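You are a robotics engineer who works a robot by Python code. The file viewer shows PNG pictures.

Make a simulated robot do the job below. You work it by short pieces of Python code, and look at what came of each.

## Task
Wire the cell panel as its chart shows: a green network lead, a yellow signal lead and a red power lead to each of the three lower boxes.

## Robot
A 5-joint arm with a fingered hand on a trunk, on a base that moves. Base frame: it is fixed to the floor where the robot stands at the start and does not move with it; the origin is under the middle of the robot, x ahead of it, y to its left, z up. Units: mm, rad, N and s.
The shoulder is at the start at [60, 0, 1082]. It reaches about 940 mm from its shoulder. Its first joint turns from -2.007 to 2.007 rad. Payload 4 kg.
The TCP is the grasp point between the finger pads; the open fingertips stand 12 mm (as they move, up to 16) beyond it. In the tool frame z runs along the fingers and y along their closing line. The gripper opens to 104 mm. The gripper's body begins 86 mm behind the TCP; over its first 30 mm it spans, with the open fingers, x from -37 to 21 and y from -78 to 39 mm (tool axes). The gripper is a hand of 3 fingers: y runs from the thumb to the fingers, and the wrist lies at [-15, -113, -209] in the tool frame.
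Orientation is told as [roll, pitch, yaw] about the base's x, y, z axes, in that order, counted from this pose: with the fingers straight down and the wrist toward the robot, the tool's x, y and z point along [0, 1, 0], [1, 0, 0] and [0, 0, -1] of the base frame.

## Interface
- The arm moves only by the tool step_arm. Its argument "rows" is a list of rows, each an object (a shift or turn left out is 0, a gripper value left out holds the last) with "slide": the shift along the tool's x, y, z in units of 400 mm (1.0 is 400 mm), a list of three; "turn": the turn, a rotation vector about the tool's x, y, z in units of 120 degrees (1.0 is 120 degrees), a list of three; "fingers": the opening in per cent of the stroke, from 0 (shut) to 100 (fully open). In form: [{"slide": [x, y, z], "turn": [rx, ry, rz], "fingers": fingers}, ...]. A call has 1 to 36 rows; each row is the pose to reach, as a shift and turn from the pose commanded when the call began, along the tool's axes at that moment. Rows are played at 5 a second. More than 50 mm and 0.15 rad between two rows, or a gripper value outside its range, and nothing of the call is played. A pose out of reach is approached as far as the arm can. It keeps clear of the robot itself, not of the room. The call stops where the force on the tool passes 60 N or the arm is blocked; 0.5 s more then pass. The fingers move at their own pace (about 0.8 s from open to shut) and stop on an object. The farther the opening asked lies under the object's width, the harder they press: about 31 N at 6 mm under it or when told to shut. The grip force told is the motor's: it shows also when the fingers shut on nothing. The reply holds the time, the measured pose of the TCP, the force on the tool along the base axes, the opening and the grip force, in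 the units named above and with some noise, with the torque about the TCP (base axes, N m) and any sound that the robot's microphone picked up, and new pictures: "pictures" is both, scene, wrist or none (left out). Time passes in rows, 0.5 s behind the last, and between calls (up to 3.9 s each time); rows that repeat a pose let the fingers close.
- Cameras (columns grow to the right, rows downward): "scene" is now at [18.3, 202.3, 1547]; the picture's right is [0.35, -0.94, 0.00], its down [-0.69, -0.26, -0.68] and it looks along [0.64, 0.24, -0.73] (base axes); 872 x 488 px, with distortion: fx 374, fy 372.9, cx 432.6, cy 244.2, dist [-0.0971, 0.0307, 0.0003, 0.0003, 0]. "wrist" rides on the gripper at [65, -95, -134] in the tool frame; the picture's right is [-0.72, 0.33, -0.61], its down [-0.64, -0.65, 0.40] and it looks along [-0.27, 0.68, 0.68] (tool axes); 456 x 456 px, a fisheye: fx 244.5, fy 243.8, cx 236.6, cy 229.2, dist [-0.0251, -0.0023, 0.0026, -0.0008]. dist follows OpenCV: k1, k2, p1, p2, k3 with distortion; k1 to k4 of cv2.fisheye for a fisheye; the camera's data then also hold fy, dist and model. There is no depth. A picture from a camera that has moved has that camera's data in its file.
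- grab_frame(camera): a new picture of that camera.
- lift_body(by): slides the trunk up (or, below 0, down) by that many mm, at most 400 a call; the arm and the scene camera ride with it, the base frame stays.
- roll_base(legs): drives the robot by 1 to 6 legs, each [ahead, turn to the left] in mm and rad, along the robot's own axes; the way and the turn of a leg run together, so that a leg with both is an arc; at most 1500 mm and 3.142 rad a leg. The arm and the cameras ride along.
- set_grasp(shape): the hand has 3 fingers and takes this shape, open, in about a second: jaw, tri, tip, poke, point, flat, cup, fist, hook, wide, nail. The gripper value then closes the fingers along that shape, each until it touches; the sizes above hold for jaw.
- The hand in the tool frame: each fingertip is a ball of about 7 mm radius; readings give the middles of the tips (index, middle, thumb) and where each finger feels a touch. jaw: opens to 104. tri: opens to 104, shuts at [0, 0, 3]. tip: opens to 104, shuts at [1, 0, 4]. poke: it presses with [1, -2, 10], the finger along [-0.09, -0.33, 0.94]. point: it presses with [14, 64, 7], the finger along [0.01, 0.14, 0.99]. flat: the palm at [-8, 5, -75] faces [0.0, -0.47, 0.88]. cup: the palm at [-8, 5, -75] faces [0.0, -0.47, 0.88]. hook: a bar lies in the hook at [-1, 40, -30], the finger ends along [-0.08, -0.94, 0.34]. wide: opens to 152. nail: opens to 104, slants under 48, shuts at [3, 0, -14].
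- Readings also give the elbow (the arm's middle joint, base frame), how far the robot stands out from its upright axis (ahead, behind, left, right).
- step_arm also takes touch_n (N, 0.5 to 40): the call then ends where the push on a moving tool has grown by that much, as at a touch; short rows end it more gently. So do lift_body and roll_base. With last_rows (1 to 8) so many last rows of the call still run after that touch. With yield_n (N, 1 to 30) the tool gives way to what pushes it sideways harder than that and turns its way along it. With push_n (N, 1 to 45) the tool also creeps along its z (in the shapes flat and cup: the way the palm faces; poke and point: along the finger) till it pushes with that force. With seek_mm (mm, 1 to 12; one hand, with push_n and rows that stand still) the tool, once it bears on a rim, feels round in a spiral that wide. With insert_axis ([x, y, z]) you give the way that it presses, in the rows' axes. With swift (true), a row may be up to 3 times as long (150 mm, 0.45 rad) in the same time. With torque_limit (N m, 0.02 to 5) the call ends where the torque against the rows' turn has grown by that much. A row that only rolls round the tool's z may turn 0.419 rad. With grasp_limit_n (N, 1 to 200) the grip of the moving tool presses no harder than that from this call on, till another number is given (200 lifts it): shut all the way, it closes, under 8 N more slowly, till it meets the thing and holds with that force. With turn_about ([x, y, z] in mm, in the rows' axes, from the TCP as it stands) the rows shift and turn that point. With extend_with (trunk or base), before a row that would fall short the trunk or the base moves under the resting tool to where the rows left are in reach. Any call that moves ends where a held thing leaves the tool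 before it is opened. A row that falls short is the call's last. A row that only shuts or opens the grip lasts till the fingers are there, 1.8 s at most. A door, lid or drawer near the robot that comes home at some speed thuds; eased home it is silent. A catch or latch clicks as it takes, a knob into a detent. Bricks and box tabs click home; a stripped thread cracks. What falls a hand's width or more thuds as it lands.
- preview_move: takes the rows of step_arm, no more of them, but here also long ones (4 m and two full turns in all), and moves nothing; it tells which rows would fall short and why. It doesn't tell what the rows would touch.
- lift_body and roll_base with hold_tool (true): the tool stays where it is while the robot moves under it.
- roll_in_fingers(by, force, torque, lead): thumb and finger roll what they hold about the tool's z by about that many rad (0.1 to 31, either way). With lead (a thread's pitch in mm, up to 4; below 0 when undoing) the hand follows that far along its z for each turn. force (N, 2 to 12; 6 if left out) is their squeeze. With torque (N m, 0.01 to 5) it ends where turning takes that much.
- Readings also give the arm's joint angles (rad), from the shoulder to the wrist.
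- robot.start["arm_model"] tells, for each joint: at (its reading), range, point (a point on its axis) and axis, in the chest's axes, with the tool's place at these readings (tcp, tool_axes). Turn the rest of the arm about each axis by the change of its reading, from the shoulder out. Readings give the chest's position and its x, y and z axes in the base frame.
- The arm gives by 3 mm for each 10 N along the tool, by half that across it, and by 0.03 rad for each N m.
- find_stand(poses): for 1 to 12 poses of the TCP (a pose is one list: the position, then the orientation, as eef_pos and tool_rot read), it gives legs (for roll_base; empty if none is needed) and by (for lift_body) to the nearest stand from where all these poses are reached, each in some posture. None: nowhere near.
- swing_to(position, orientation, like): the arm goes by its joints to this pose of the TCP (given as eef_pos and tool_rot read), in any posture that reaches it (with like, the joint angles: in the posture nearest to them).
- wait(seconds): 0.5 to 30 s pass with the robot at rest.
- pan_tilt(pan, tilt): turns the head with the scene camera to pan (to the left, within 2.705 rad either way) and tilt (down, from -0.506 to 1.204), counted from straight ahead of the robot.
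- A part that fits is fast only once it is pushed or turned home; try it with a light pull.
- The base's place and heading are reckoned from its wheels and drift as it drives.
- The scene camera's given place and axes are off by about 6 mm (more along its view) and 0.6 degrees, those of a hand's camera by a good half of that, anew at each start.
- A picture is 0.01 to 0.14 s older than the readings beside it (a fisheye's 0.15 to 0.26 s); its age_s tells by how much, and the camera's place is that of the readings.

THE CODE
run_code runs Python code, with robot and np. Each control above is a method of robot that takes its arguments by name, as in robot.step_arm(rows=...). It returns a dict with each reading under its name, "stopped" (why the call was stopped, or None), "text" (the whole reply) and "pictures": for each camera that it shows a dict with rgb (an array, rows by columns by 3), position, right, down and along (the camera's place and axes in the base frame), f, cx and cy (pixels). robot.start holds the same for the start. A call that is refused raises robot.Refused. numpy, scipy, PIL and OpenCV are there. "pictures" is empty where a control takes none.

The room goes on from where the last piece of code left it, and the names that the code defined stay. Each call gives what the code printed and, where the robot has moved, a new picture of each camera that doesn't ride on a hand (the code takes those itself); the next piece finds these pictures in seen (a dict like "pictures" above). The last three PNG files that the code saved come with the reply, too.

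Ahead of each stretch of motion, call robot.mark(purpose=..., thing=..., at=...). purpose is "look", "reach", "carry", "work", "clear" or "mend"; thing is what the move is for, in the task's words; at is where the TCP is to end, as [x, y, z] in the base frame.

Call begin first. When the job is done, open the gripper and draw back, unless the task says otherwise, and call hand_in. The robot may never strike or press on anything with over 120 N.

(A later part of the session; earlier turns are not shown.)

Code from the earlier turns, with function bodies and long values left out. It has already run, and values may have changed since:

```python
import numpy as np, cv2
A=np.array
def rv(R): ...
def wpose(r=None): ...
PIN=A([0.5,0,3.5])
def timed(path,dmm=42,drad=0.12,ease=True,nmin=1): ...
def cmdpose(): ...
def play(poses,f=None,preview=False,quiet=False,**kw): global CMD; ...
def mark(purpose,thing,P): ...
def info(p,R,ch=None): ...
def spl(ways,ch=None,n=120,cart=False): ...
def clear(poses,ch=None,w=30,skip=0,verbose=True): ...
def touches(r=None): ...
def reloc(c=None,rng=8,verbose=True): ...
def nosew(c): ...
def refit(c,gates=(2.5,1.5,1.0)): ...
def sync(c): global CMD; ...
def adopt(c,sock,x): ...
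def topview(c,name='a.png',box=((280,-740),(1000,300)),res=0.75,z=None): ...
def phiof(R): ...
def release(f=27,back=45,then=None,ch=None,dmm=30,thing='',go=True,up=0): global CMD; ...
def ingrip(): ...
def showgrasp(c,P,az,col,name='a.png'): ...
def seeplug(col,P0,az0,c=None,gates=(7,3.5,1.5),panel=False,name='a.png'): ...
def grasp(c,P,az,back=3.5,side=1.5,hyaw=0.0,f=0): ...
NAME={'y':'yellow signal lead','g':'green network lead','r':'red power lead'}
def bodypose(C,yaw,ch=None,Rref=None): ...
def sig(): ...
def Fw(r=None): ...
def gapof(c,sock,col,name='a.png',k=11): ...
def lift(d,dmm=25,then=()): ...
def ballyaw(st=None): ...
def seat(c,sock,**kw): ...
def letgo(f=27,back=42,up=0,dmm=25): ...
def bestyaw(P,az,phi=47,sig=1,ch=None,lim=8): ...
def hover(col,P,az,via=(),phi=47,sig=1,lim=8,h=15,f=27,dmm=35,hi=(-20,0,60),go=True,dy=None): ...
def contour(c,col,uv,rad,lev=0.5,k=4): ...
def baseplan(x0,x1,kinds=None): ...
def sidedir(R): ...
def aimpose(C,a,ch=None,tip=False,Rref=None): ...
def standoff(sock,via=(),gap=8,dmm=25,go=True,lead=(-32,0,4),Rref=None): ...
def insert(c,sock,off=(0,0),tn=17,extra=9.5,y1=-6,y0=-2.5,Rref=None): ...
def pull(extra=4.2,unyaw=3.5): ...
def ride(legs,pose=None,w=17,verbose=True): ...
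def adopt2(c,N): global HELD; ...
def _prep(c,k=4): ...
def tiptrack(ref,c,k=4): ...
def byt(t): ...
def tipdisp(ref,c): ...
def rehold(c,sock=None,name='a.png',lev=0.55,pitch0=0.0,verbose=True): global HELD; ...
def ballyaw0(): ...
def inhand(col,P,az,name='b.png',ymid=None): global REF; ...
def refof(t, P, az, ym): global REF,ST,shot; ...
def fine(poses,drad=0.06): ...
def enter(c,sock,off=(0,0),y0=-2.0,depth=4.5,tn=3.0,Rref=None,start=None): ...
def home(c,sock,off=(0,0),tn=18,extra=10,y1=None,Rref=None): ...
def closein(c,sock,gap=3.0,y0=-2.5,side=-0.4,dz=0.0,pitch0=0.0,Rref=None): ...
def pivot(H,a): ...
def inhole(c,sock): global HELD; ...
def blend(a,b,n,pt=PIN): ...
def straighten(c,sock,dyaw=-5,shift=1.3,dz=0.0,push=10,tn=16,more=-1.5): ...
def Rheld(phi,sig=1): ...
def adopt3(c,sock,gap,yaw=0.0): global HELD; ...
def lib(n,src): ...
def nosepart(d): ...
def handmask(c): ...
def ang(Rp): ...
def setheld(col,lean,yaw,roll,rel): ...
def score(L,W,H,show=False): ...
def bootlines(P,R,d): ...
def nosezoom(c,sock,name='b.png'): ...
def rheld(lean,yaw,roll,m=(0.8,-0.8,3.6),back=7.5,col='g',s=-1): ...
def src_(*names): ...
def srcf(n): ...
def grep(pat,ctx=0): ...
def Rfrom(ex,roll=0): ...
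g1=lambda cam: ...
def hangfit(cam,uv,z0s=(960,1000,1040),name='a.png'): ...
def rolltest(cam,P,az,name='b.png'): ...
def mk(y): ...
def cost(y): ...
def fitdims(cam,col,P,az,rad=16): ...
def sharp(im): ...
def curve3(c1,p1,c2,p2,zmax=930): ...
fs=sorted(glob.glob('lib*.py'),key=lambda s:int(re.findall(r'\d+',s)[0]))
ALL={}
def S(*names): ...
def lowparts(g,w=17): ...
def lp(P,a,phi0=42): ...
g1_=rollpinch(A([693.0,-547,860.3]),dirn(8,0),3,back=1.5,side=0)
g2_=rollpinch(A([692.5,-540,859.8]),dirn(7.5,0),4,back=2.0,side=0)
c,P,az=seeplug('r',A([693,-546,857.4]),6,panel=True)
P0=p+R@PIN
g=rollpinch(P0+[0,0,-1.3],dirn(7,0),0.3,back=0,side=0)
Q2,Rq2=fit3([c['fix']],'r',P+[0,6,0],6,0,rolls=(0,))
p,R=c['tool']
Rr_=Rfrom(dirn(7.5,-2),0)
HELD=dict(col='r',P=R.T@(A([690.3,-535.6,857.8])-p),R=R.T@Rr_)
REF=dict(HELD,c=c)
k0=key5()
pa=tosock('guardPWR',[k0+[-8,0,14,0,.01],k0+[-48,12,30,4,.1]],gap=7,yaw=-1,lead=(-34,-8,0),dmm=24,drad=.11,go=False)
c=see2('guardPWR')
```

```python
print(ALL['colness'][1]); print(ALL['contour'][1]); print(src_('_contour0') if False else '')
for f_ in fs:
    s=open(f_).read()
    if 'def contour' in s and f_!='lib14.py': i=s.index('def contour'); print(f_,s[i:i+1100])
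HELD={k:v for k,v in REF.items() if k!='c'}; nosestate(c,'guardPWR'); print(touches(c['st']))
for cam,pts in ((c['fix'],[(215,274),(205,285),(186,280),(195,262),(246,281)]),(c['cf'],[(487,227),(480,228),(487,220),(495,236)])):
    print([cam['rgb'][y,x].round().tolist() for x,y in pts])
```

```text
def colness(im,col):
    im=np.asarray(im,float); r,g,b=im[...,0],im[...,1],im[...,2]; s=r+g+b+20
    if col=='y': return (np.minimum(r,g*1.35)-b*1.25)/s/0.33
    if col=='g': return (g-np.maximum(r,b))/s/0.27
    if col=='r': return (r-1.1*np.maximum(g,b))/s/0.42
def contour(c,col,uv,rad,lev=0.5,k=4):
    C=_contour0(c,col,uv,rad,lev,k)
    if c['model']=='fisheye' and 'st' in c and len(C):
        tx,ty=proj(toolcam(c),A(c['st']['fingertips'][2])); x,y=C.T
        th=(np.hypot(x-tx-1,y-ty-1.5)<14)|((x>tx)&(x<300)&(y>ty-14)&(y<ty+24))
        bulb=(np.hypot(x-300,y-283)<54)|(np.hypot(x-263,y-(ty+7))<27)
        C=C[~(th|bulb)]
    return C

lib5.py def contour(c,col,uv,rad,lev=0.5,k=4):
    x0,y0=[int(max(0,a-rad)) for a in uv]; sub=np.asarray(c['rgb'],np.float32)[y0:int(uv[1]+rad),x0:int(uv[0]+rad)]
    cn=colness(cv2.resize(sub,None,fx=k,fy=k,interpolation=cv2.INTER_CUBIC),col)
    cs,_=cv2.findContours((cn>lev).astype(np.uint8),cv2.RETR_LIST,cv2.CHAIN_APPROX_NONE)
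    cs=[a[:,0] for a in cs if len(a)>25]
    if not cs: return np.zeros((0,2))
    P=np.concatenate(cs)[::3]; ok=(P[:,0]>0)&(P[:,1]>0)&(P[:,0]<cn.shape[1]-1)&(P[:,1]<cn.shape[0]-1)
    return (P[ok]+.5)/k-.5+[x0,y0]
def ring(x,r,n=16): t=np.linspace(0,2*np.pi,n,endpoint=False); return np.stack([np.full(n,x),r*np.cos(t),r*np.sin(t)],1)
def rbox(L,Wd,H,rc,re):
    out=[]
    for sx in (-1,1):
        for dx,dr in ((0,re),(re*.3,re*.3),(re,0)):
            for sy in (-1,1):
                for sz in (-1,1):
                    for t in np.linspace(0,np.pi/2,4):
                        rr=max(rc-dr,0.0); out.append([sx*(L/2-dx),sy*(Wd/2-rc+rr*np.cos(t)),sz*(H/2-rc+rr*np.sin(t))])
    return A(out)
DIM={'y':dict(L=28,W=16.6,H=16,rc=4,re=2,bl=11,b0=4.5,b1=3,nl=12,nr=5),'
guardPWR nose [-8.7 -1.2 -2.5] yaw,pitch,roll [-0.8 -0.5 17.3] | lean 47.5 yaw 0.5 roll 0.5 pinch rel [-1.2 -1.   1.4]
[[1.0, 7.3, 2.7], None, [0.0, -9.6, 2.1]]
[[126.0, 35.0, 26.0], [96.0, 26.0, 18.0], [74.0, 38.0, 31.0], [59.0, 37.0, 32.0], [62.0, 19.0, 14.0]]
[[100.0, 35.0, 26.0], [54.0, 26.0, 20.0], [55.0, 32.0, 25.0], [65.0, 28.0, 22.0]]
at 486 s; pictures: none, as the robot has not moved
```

```python
s=open('lib56.py').read(); i=s.index('def refit2'); s=s[i:]
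s=s.replace("C1=contour(wc,col,proj(wc,P0),50,lev=lev); C2=contour(cf,col,proj(cf,P0),17,lev=lev,k=8)","C1=contour2(wc,col,proj(wc,P0),50); C2=contour2(cf,col,proj(cf,P0),17,k=8)")
s=s.replace("y=0.8\n","y=padmid(c)\n")
lib(59,'''
def padmid(c):
    t=touches(c['st'])
    if t[0] is None or t[2] is None: tp=A(c['st']['fingertips']); return 0.5*(tp[0,1]+tp[2,1])/2+0.5
    return (t[0][1]+t[2][1])/2+0.2
def contour2(c,col,uv,rad,k=4):
    """outline taken half-way between the plug's colour and what lies behind it"""
    cn=colness(np.asarray(c['rgb'],np.float32),col).astype(np.float32); sm=cv2.GaussianBlur(cn,(0,0),.8); gy,gx=np.gradient(sm); out=[]
    for lev,lo,hi in ((0.5,-9,.14),(0.61,.14,.34),(0.73,.34,.62)):
        C=contour(c,col,uv,rad,lev=lev,k=k)
        if not len(C): continue
        m=lambda I,P:cv2.remap(I.astype(np.float32),P[:,:1].astype(np.float32),P[:,1:].astype(np.float32),cv2.INTER_LINEAR)[:,0]
        n=np.stack([m(gx,C),m(gy,C)],1); n/=np.linalg.norm(n,axis=1)[:,None]+1e-9
        bg=m(cn,C-n*(2.2 if k==4 else 1.6)); fg=m(cn,C+n*(1.8 if k==4 else 1.1)); out.append(C[(bg>lo)&(bg<=hi)&(fg>.72)])
    return np.concatenate(out) if out else np.zeros((0,2))
'''+s)
refit2(c,c['cf'],'guardPWR',sy=2.5,sp=4)
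```

```text
n 86/109 17/100 [0.18 0.03]
guardPWR nose [-8.3 -0.6 -2.8] yaw,pitch,roll [ 0.7 -1.7 19.7] | lean 49.0 yaw 1.6 roll -1.8 pinch rel [-1.7 -1.1  1.3]
at 486 s; pictures: a.png
```

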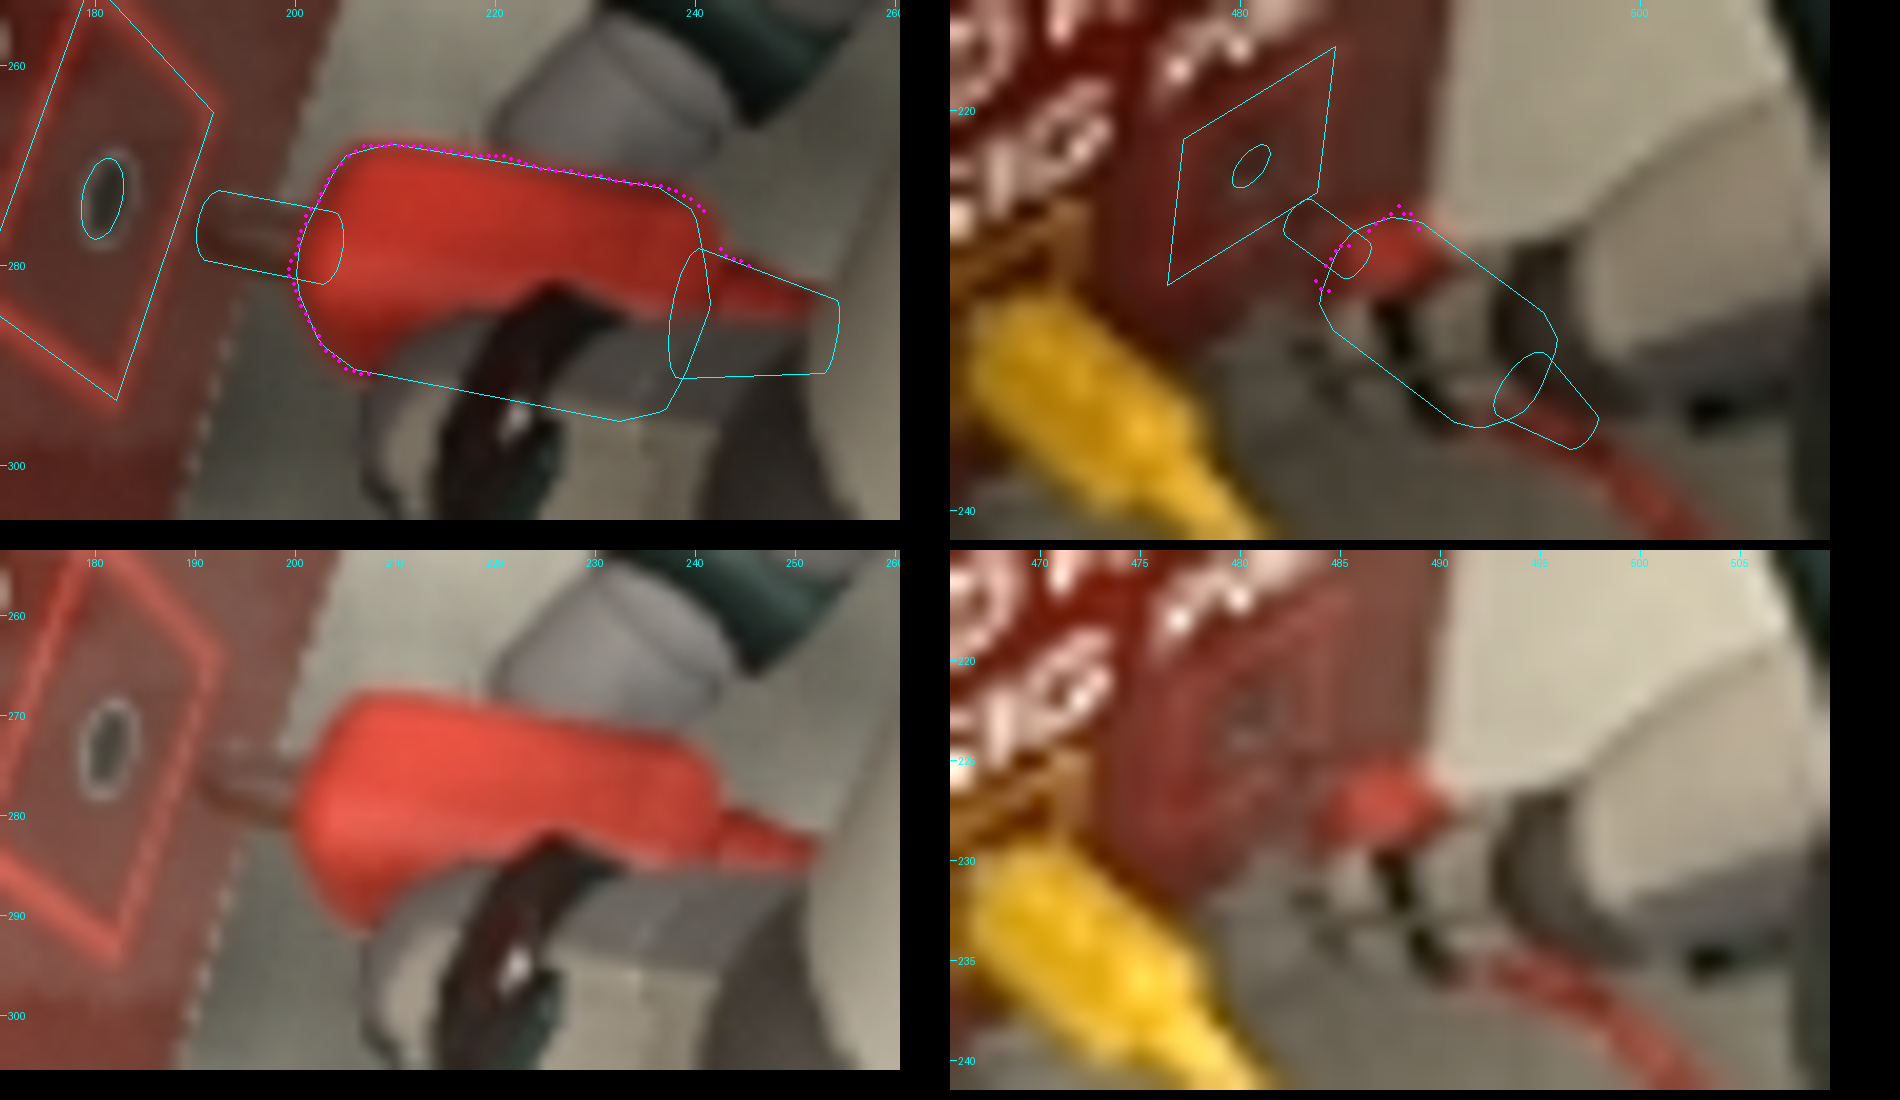

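```python
s=open('lib59.py').read().replace("(fg>.72)]","(fg>(.72 if k==4 or lev>.7 else .56))]"); lib(59,s)
HELD=setheld('r',45.5,2.5,0,A([-1.5,-1.1,1.5])); print(heldinfo()); nosestate(c,'guardPWR')
refit2(c,c['cf'],'guardPWR',sy=2.5,sp=3,starts=(0,))
```

```text
lean 45.5 yaw 2.5 roll -0.0 pinch rel [-1.5 -1.1  1.5]
guardPWR nose [-8.4 -0.6 -1.4] yaw,pitch,roll [ 0.4  2.  17.7] | lean 45.5 yaw 2.5 roll -0.0 pinch rel [-1.5 -1.1  1.5]
n 86/109 32/182 [0.23 0.09]
guardPWR nose [-8.2 -0.3 -1.6] yaw,pitch,roll [ 1.6  2.4 18.4] | lean 45.4 yaw 3.8 roll -0.7 pinch rel [-1.7 -0.7  1.8]
at 486 s; pictures: a.png
```

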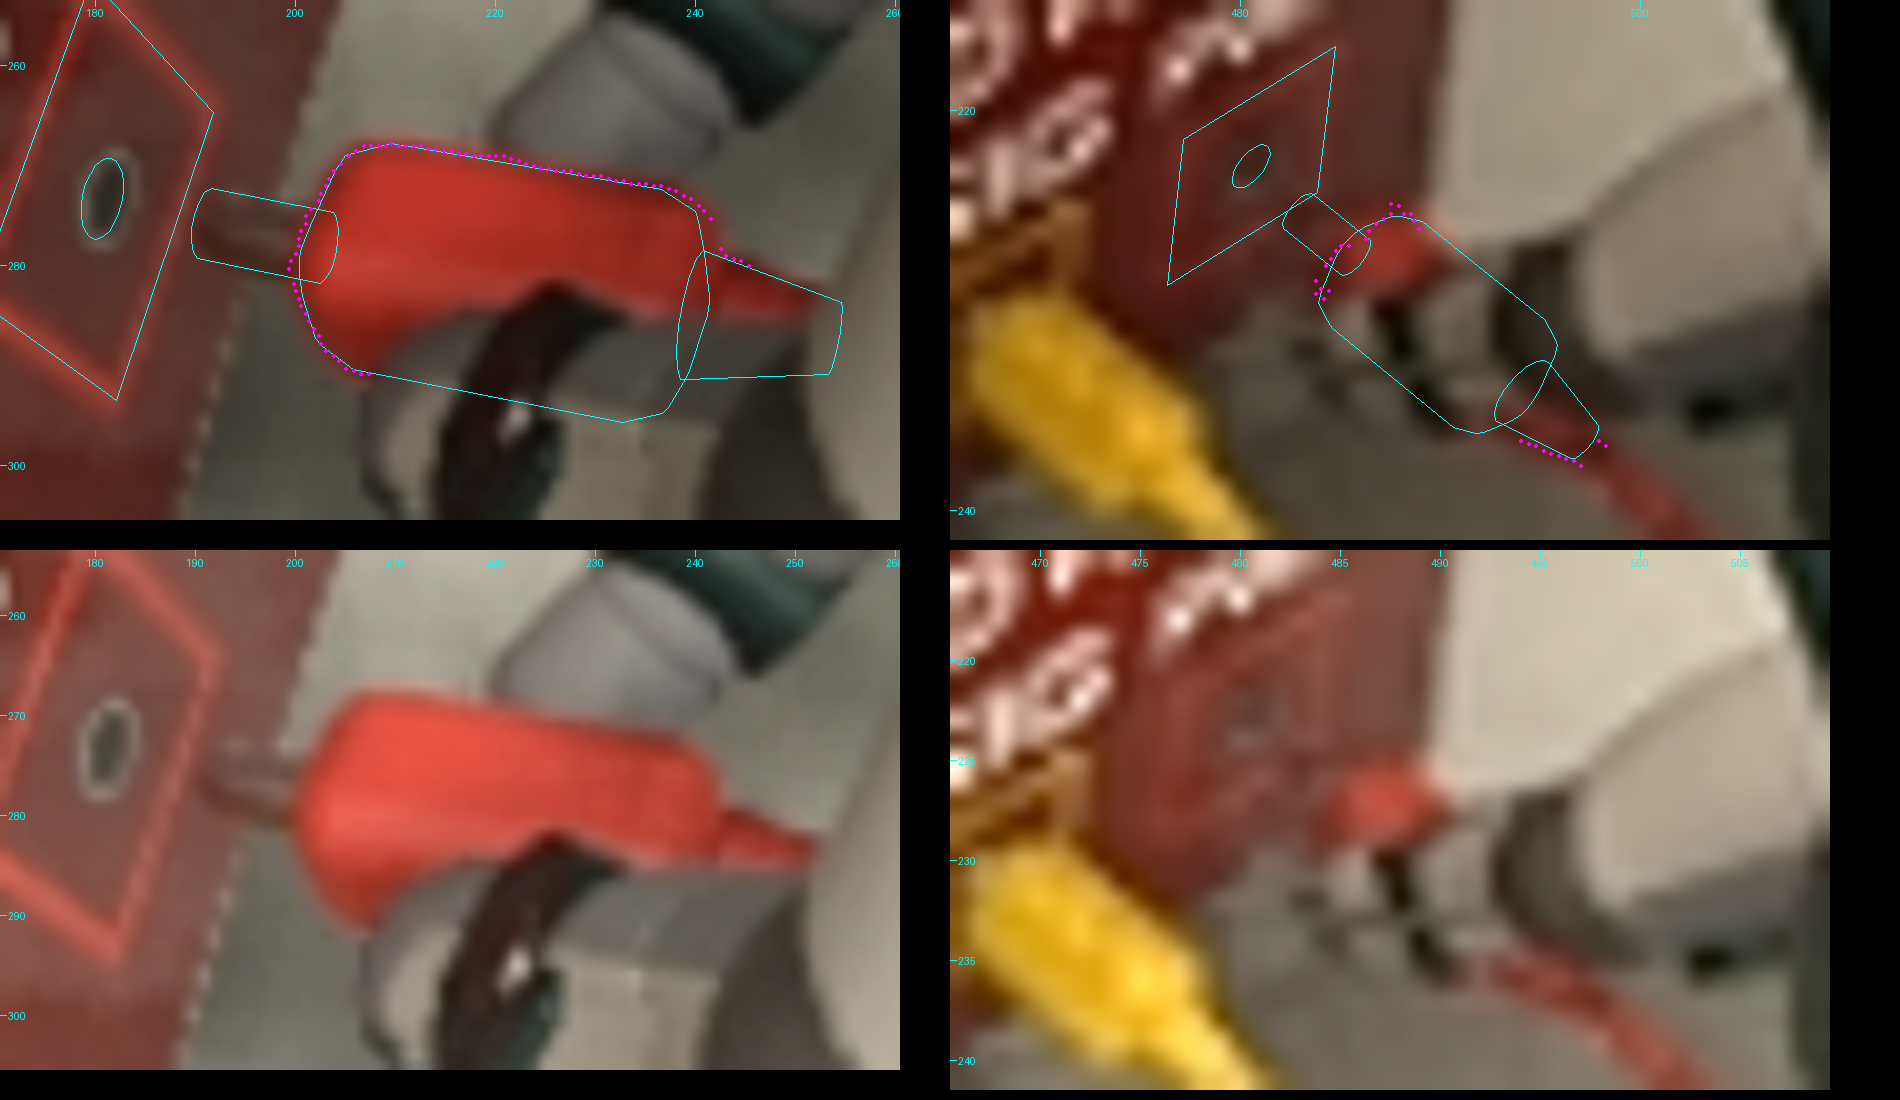

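```python
square(c,'guardPWR',gap=2.4,yaw=-1.5,pitch=0,off=(0,-.3)); c=see2('guardPWR',sy=2.5,sp=3,starts=(0,))
```

```text
clear {'table': (31.0, 0, 0), 'boxes': (14.9, 3, 1)} qmargin 0.99 reach 0.878
4 rows; roll 24.2 hand turns [ 5.8  2.4 -3. ]
t 486.9 pinch [ 664.5 -460.3  897.4] F [ 0.4 -0.3  0.4] M [-0.01  0.01 -0.02] w 10.5 g 31.1 tips [[0.3, 9.8, 2.1], [-8.5, -2.3, -58.1], [-0.4, -13.1, 1.0]] stop None
    touch: [[0.6, 7.3, 3.7], -, [0.0, -9.1, 2.0]]
    joints allow a turn about the tool's z of: [0.349, 0.0]
    stops so far: 1
    err to aim [ 1.1 -0.   2.4] [-0.09 -0.56 -0.15]
scene shift px [ 0.  -0.3] score 6.6
n 92/112 45/277 [0.26 0.07]
guardPWR nose [-1.5  0.8  1.7] yaw,pitch,roll [-1.6  1.4 26.2] | lean 44.1 yaw 4.0 roll -3.2 pinch rel [-1.8 -0.6  1.8]
at 487 s; pictures: scene, a.png
```

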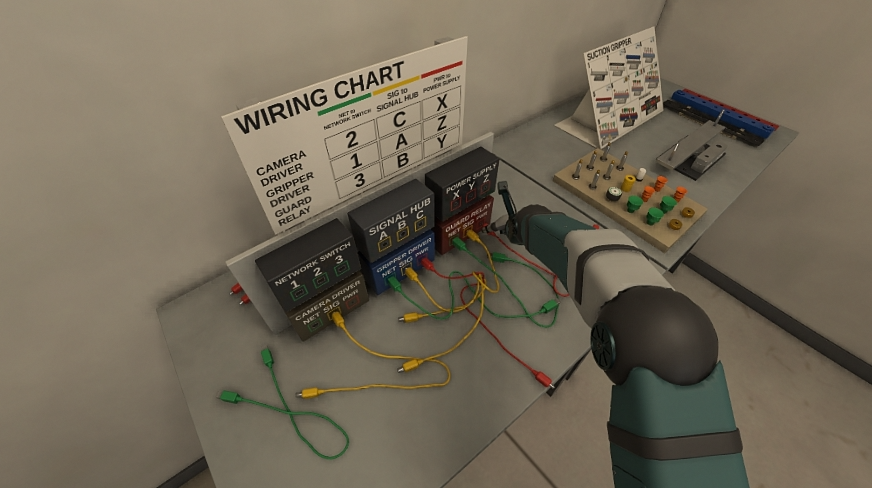

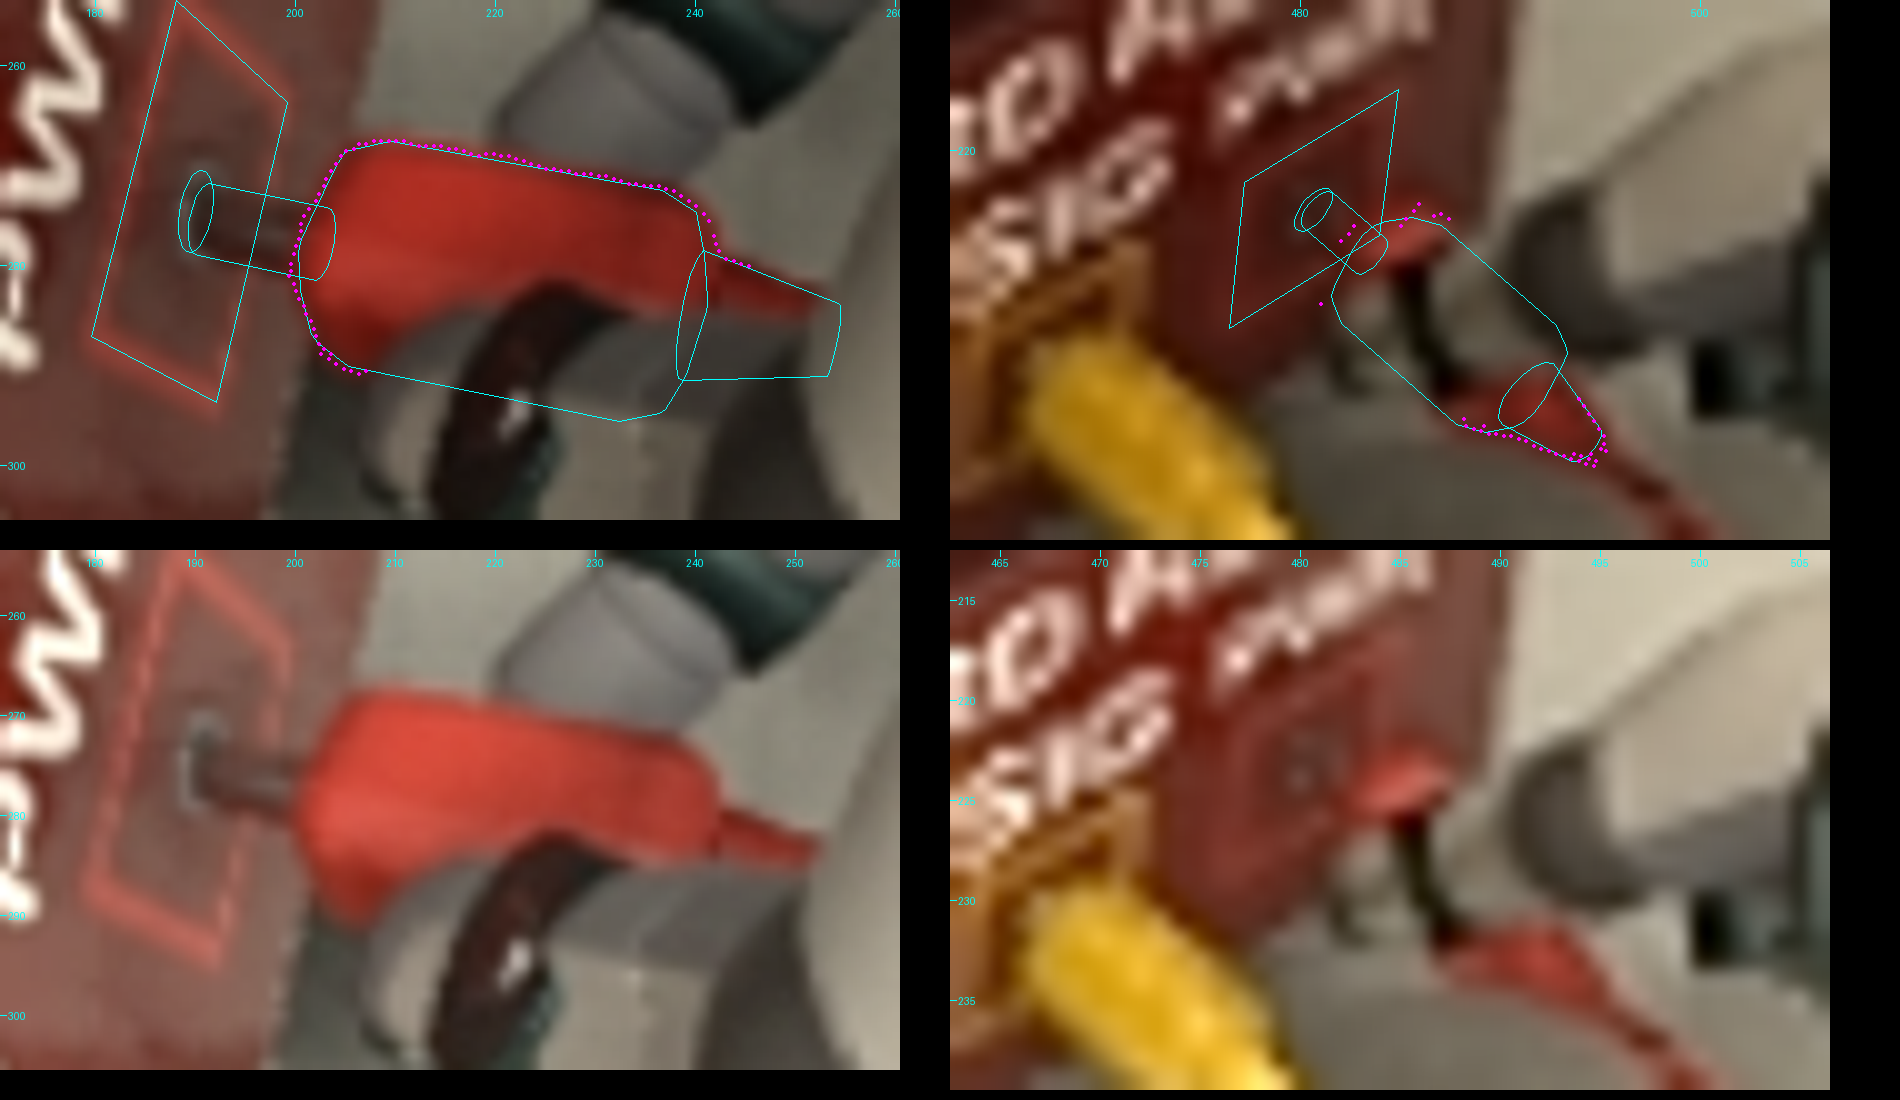

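```python
nudge(c,[(0,-.7,-1.9,0)],tn=3,hold=1); c=see2('guardPWR',sy=2.5,sp=3,starts=(0,))
```

```text
hand turns [ 0.1 -0.1  0.2]
t 488.0 pinch [ 665.6 -461.8  895.8] F [-1.1  0.1 -0.4] M [ 0.02 -0.01  0.  ] w 10.5 g 31.2 tips [[0.3, 9.8, 2.1], [-8.5, -2.3, -58.1], [-0.4, -13.1, 1.0]] stop None
    touch: [[0.6, 7.2, 3.2], -, [0.2, -9.2, 1.5]]
    joints allow a turn about the tool's z of: [0.349, 0.0]
    stops so far: 1
    err to aim [ 1.4 -1.7  1.3] [ 0.06 -0.35 -0.22]
scene shift px [0.1 0.3] score 6.6
n 90/149 35/282 [0.19 0.01]
guardPWR nose [-0.7  0.4 -0.2] yaw,pitch,roll [-1.7 -0.9 29. ] | lean 46.3 yaw 3.2 roll -5.6 pinch rel [-1.5 -1.1  1. ]
at 488 s; pictures: scene, a.png
```

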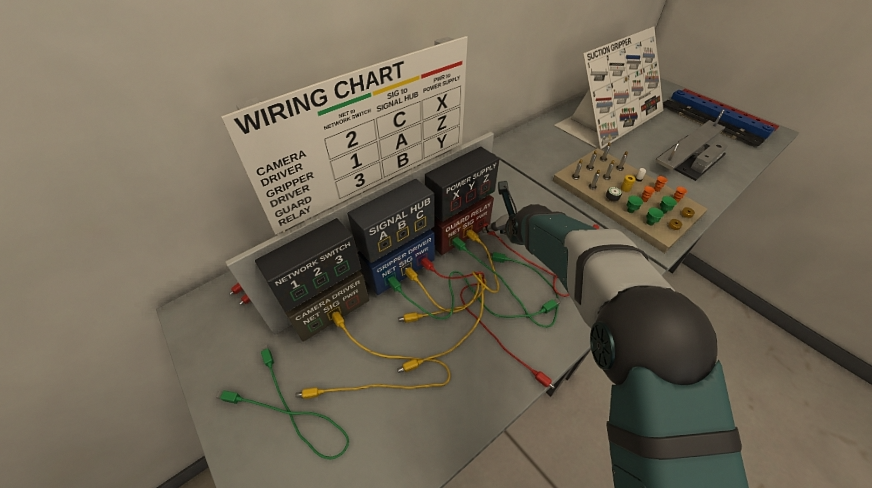

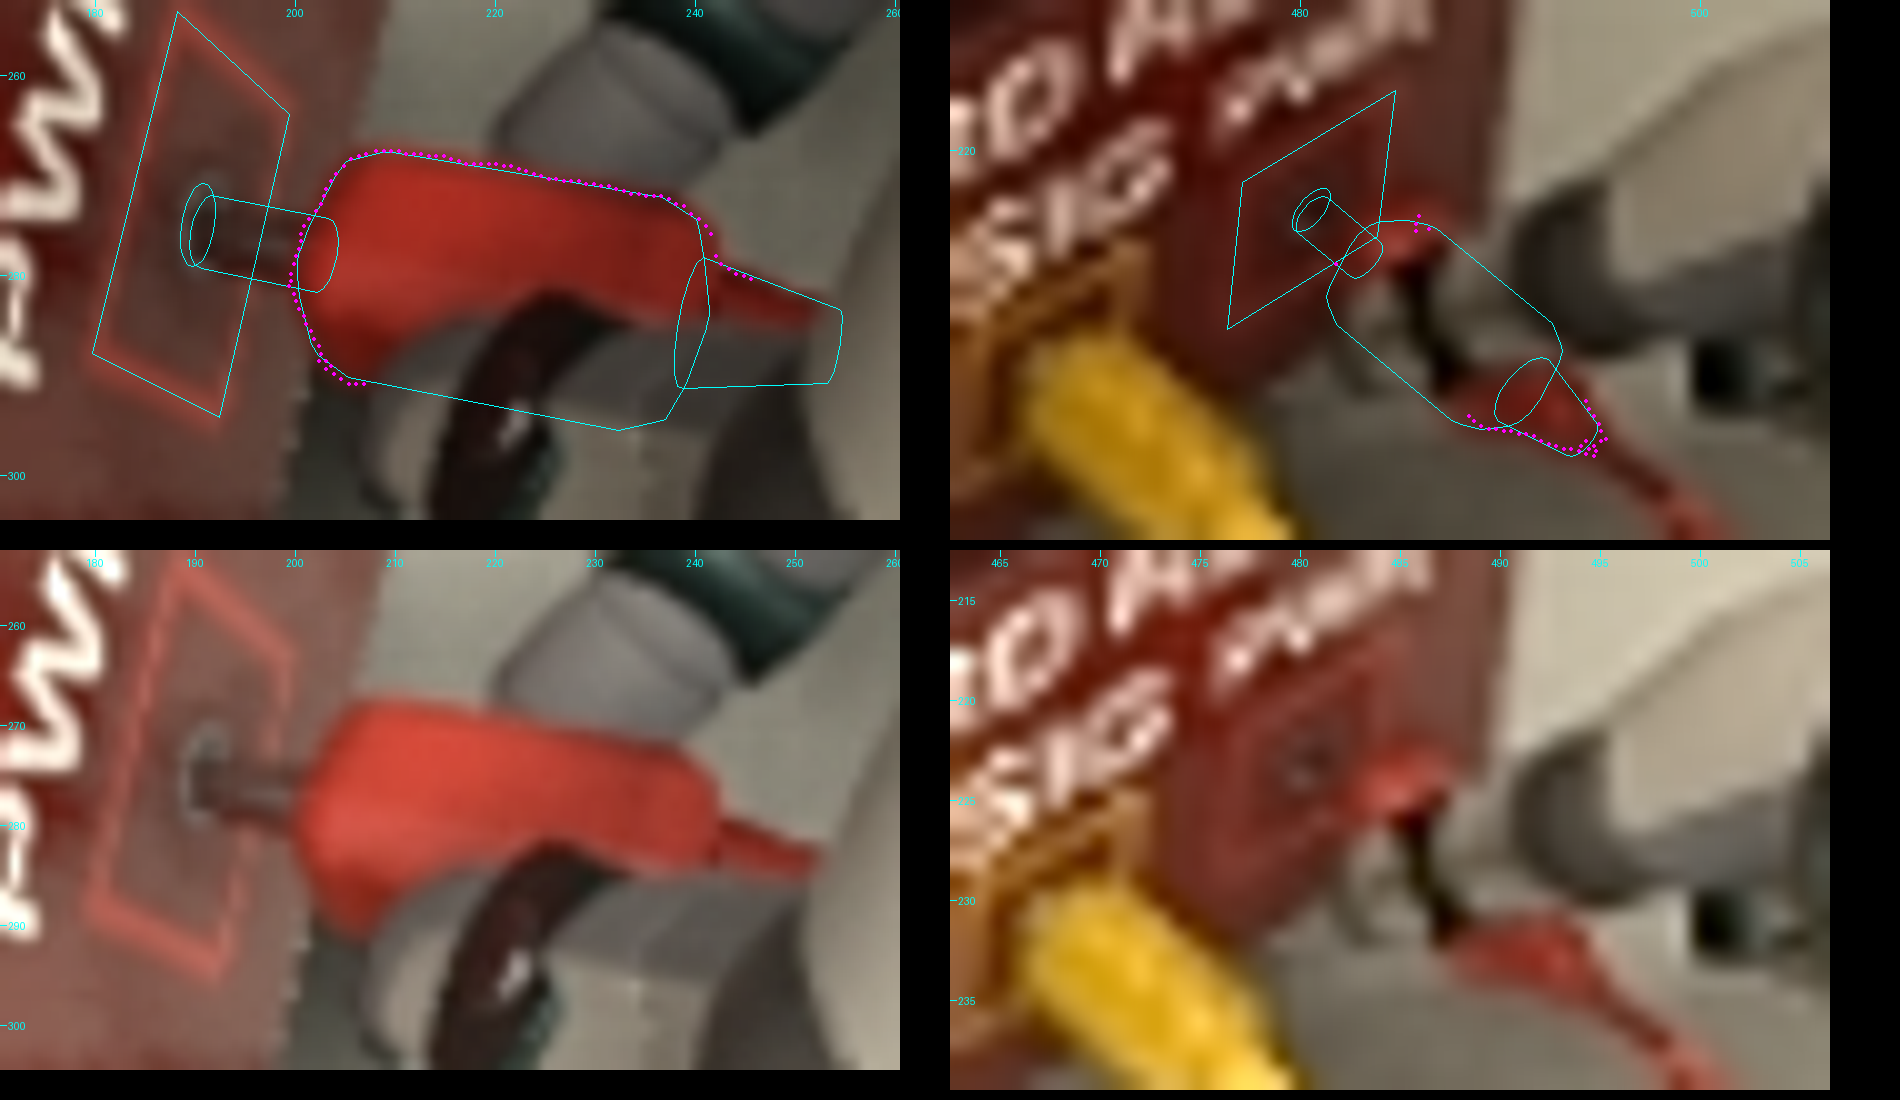

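```python
mark('work',NAME['r'],wpose()[0]+[10,0,0])
nudge(c,[(x,-.3,-.7,0) for x in (.2,.9,1.6,2.4,3.2,4.1,5.0,6.0)],tn=4,hold=0); c=see2('guardPWR',sy=2.5,sp=3,starts=(0,))
```

```text
hand turns [ 0.2 -0.2  0.2]
t 490.3 pinch [ 667.2 -461.3  893.4] F [-2.7 -0.7 -0.3] M [-0.04 -0.    0.01] w 10.5 g 31.0 tips [[0.3, 9.8, 2.1], [-8.5, -2.3, -58.1], [1.4, -14.3, 2.4]] stop stopped in row 8: the force on the tool changed by as much as was asked; the commanded pose now lies on the row's line, as far along as the tool got
    touch: [[1.8, 7.4, 2.9], -, [1.3, -8.8, 1.3]]
    joints allow a turn about the tool's z of: [0.349, 0.0]
    stops so far: 1
    stopped in row 8: the force on the tool changed by as much as was asked; the commanded pose now lies on the row's line, as far along as the tool got
    err to aim [-4.  -1.2 -0.5] [-0.12 -0.39 -0.17]
scene shift px [-0.5 -0.3] score 6.6
n 91/226 47/267 [0.04 0.08]
guardPWR nose [ 2.7 -0.6 -0.8] yaw,pitch,roll [-2.7 -0.5 29.7] | lean 45.5 yaw 2.4 roll -6.3 pinch rel [-2.  -0.7  1.1]
at 490 s; pictures: scene, a.png
```

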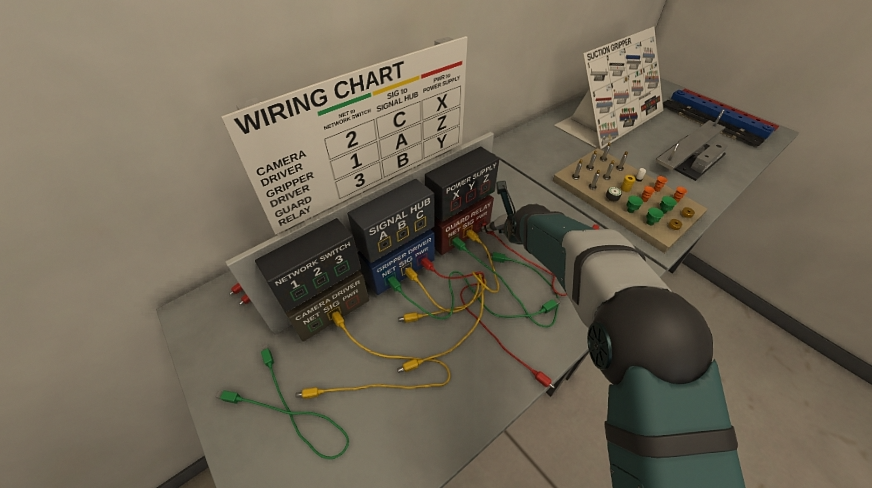

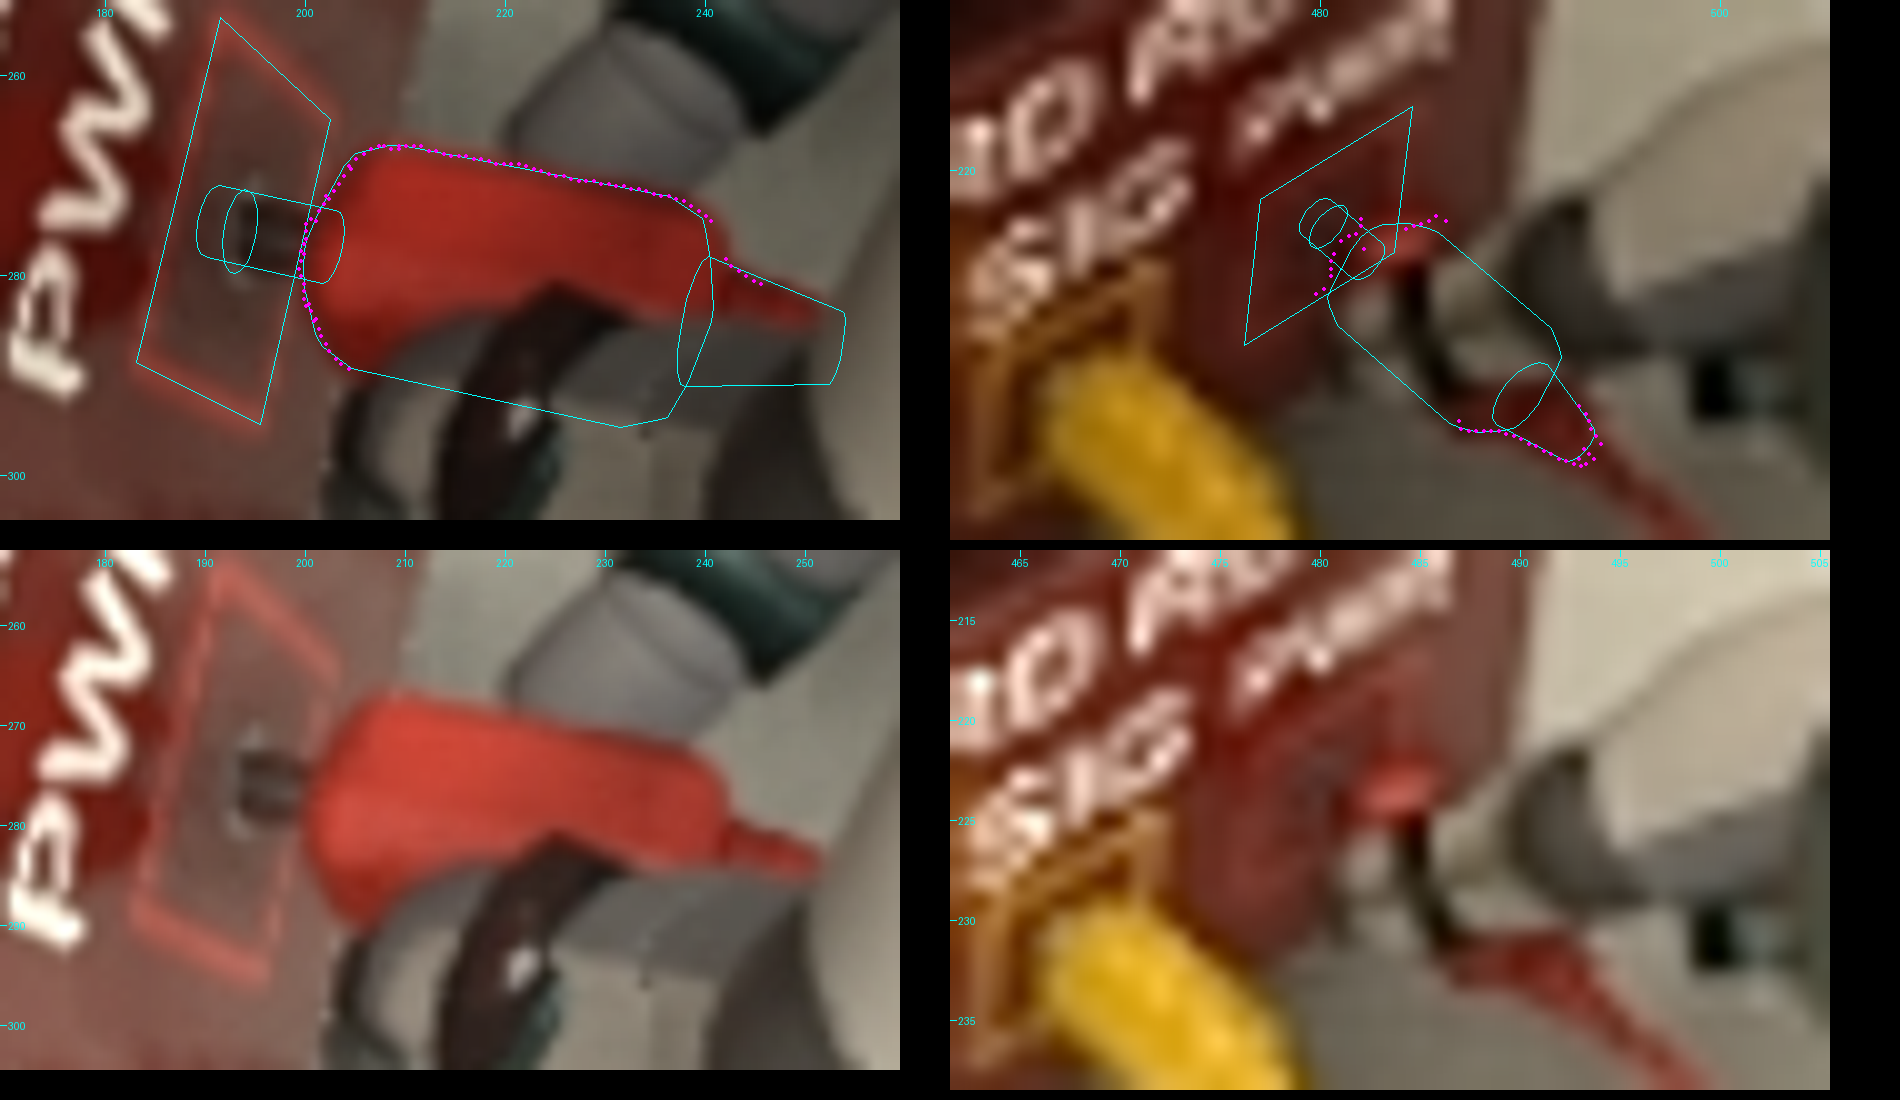

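```python
ok=nudge(c,[(x,-.5,.5,a) for x,a in ((.6,.4),(1.8,.8),(3.1,1.2),(4.4,1.6),(5.7,2),(7,2),(8.3,2))],tn=8,hold=1); print(ok); c=see2('guardPWR',sy=4,sp=3,starts=(0,))
```

```text
hand turns [ 1.2 -0.9 -1.3]
t 492.1 pinch [ 671.4 -461.4  895.3] F [-4.1  1.   0.2] M [0.01 0.03 0.  ] w 10.5 g 31.3 tips [[0.3, 9.8, 2.1], [-8.5, -2.3, -58.1], [0.2, -13.7, 2.3]] stop stopped in row 7: the force on the tool changed by as much as was asked; the commanded pose now lies on the row's line, as far along as the tool got
    touch: [[1.1, 7.4, 2.5], -, [-0.6, -9.2, 1.3]]
    joints allow a turn about the tool's z of: [0.349, 0.0]
    stops so far: 1
    stopped in row 7: the force on the tool changed by as much as was asked; the commanded pose now lies on the row's line, as far along as the tool got
    err to aim [-5.  -0.8  0.9] [ 0.03 -0.17 -0.03]
False
scene shift px [-0.3  0.1] score 6.5
n 86/274 40/262 [0.16 0.07]
guardPWR nose [ 4.8 -0.4  0.5] yaw,pitch,roll [-1.3  0.9 30.1] | lean 45.8 yaw 5.3 roll -5.6 pinch rel [-1.2 -0.7  1.4]
at 492 s; pictures: scene, a.png
```

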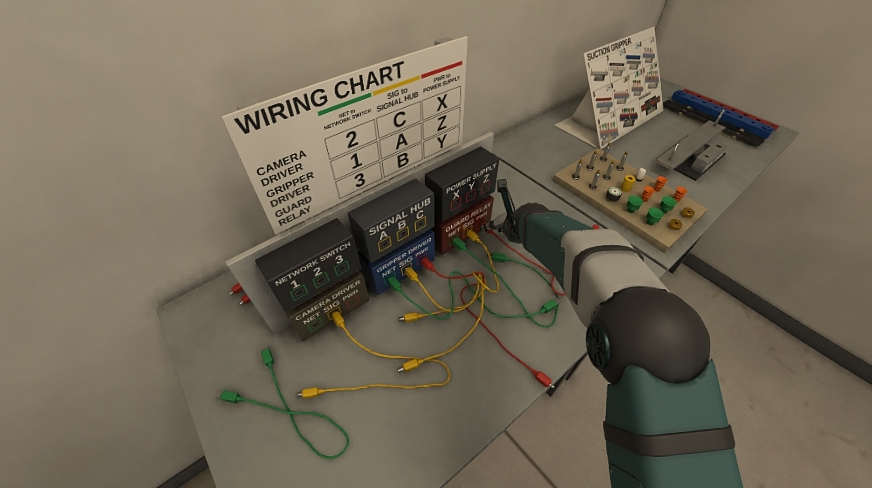

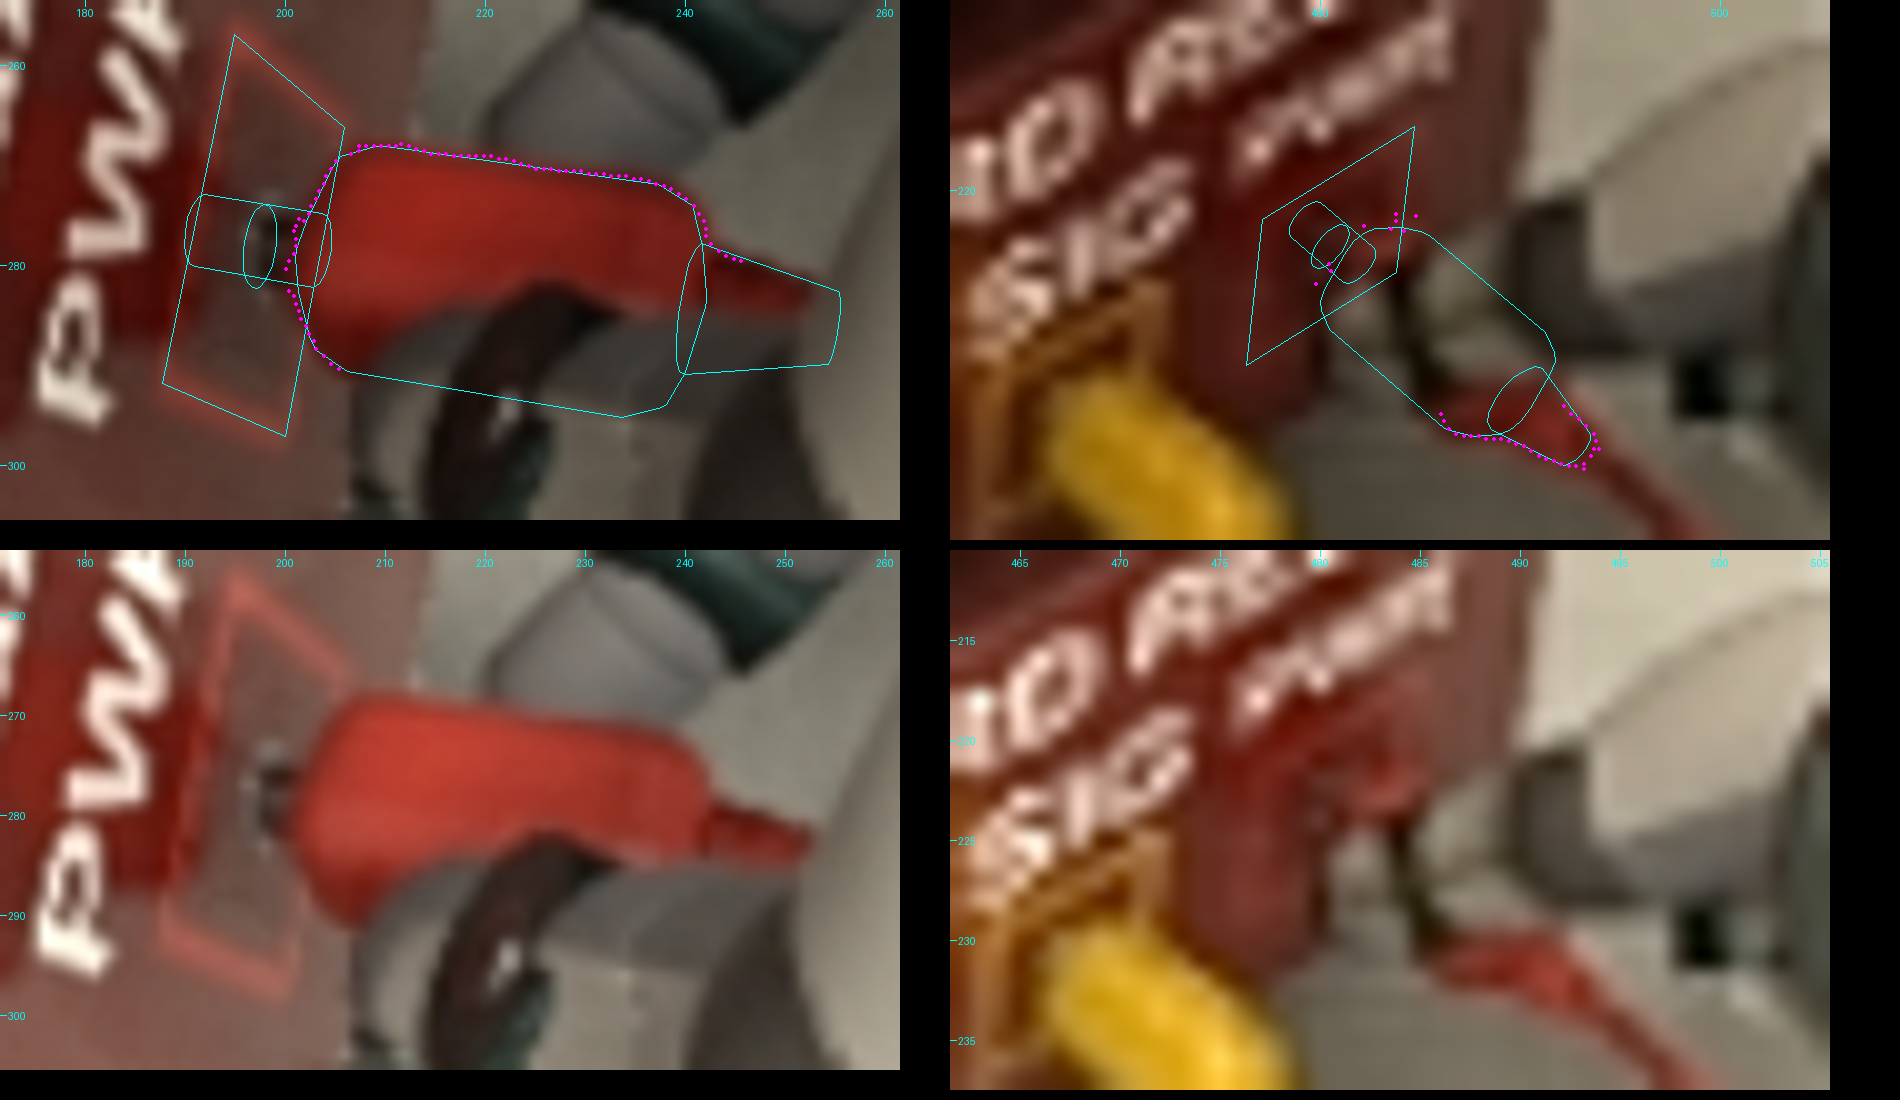

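```python
ok=nudge(c,[(x,.2*min(x/5,1),.3*min(x/5,1),min(x/2.5,2.5)) for x in (1.5,3.2,4.9,6.6,8.3,10,11.5,13)],tn=14,hold=1); print(ok)
if ok: tug(unroll=2,extra=1.8)
c=see2('guardPWR',sy=4,sp=3,starts=(0,))
```

```text
hand turns [ 1.6 -1.1 -1.6]
t 494.4 pinch [ 675.8 -461.3  893.9] F [-8.5 -2.5  1.3] M [0.03 0.03 0.04] w 10.6 g 31.1 tips [[0.7, 11.2, 3.2], [-8.5, -2.3, -58.1], [-2.6, -13.5, 1.7]] stop stopped in row 9: the force on the tool changed by as much as was asked; the commanded pose now lies on the row's line, as far along as the tool got
    touch: [[-0.9, 7.4, 3.7], -, [-2.0, -9.0, 2.1]]
    joints allow a turn about the tool's z of: [0.175, 0.0]
    heard: snap
    stops so far: 1
    stopped in row 9: the force on the tool changed by as much as was asked; the commanded pose now lies on the row's line, as far along as the tool got
    err to aim [-8.3 -0.8 -1.3] [ 0.13  0.17 -0.13]
True
t 495.4 pinch [ 675.8 -461.8  894.2] F [ 7.3  1.6 -0.1] M [ 0.01 -0.05  0.02] w 10.2 g 31.3 tips [[1.2, 10.3, 3.1], [-9.4, -2.8, -58.3], [-0.4, -13.6, 1.9]] stop None
    touch: [[0.9, 7.1, 3.9], -, [-0.5, -8.5, 2.1]]
    joints allow a turn about the tool's z of: [0.349, 0.0]
    stops so far: 1
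    err to aim [ 6.4  0.4 -0.2] [ 0.06 -0.13  0.15]
pull [ 7.3  1.6 -0.1]
scene shift px [-0.5 -0.4] score 5.8
n 75/342 29/271 [ 0.21 -0.  ]
guardPWR nose [ 9.  -0.7  0.2] yaw,pitch,roll [-0.7  2.4 33.1] | lean 45.0 yaw 7.1 roll -7.8 pinch rel [-1.2 -0.6  1.9]
at 495 s; pictures: scene, a.png
```

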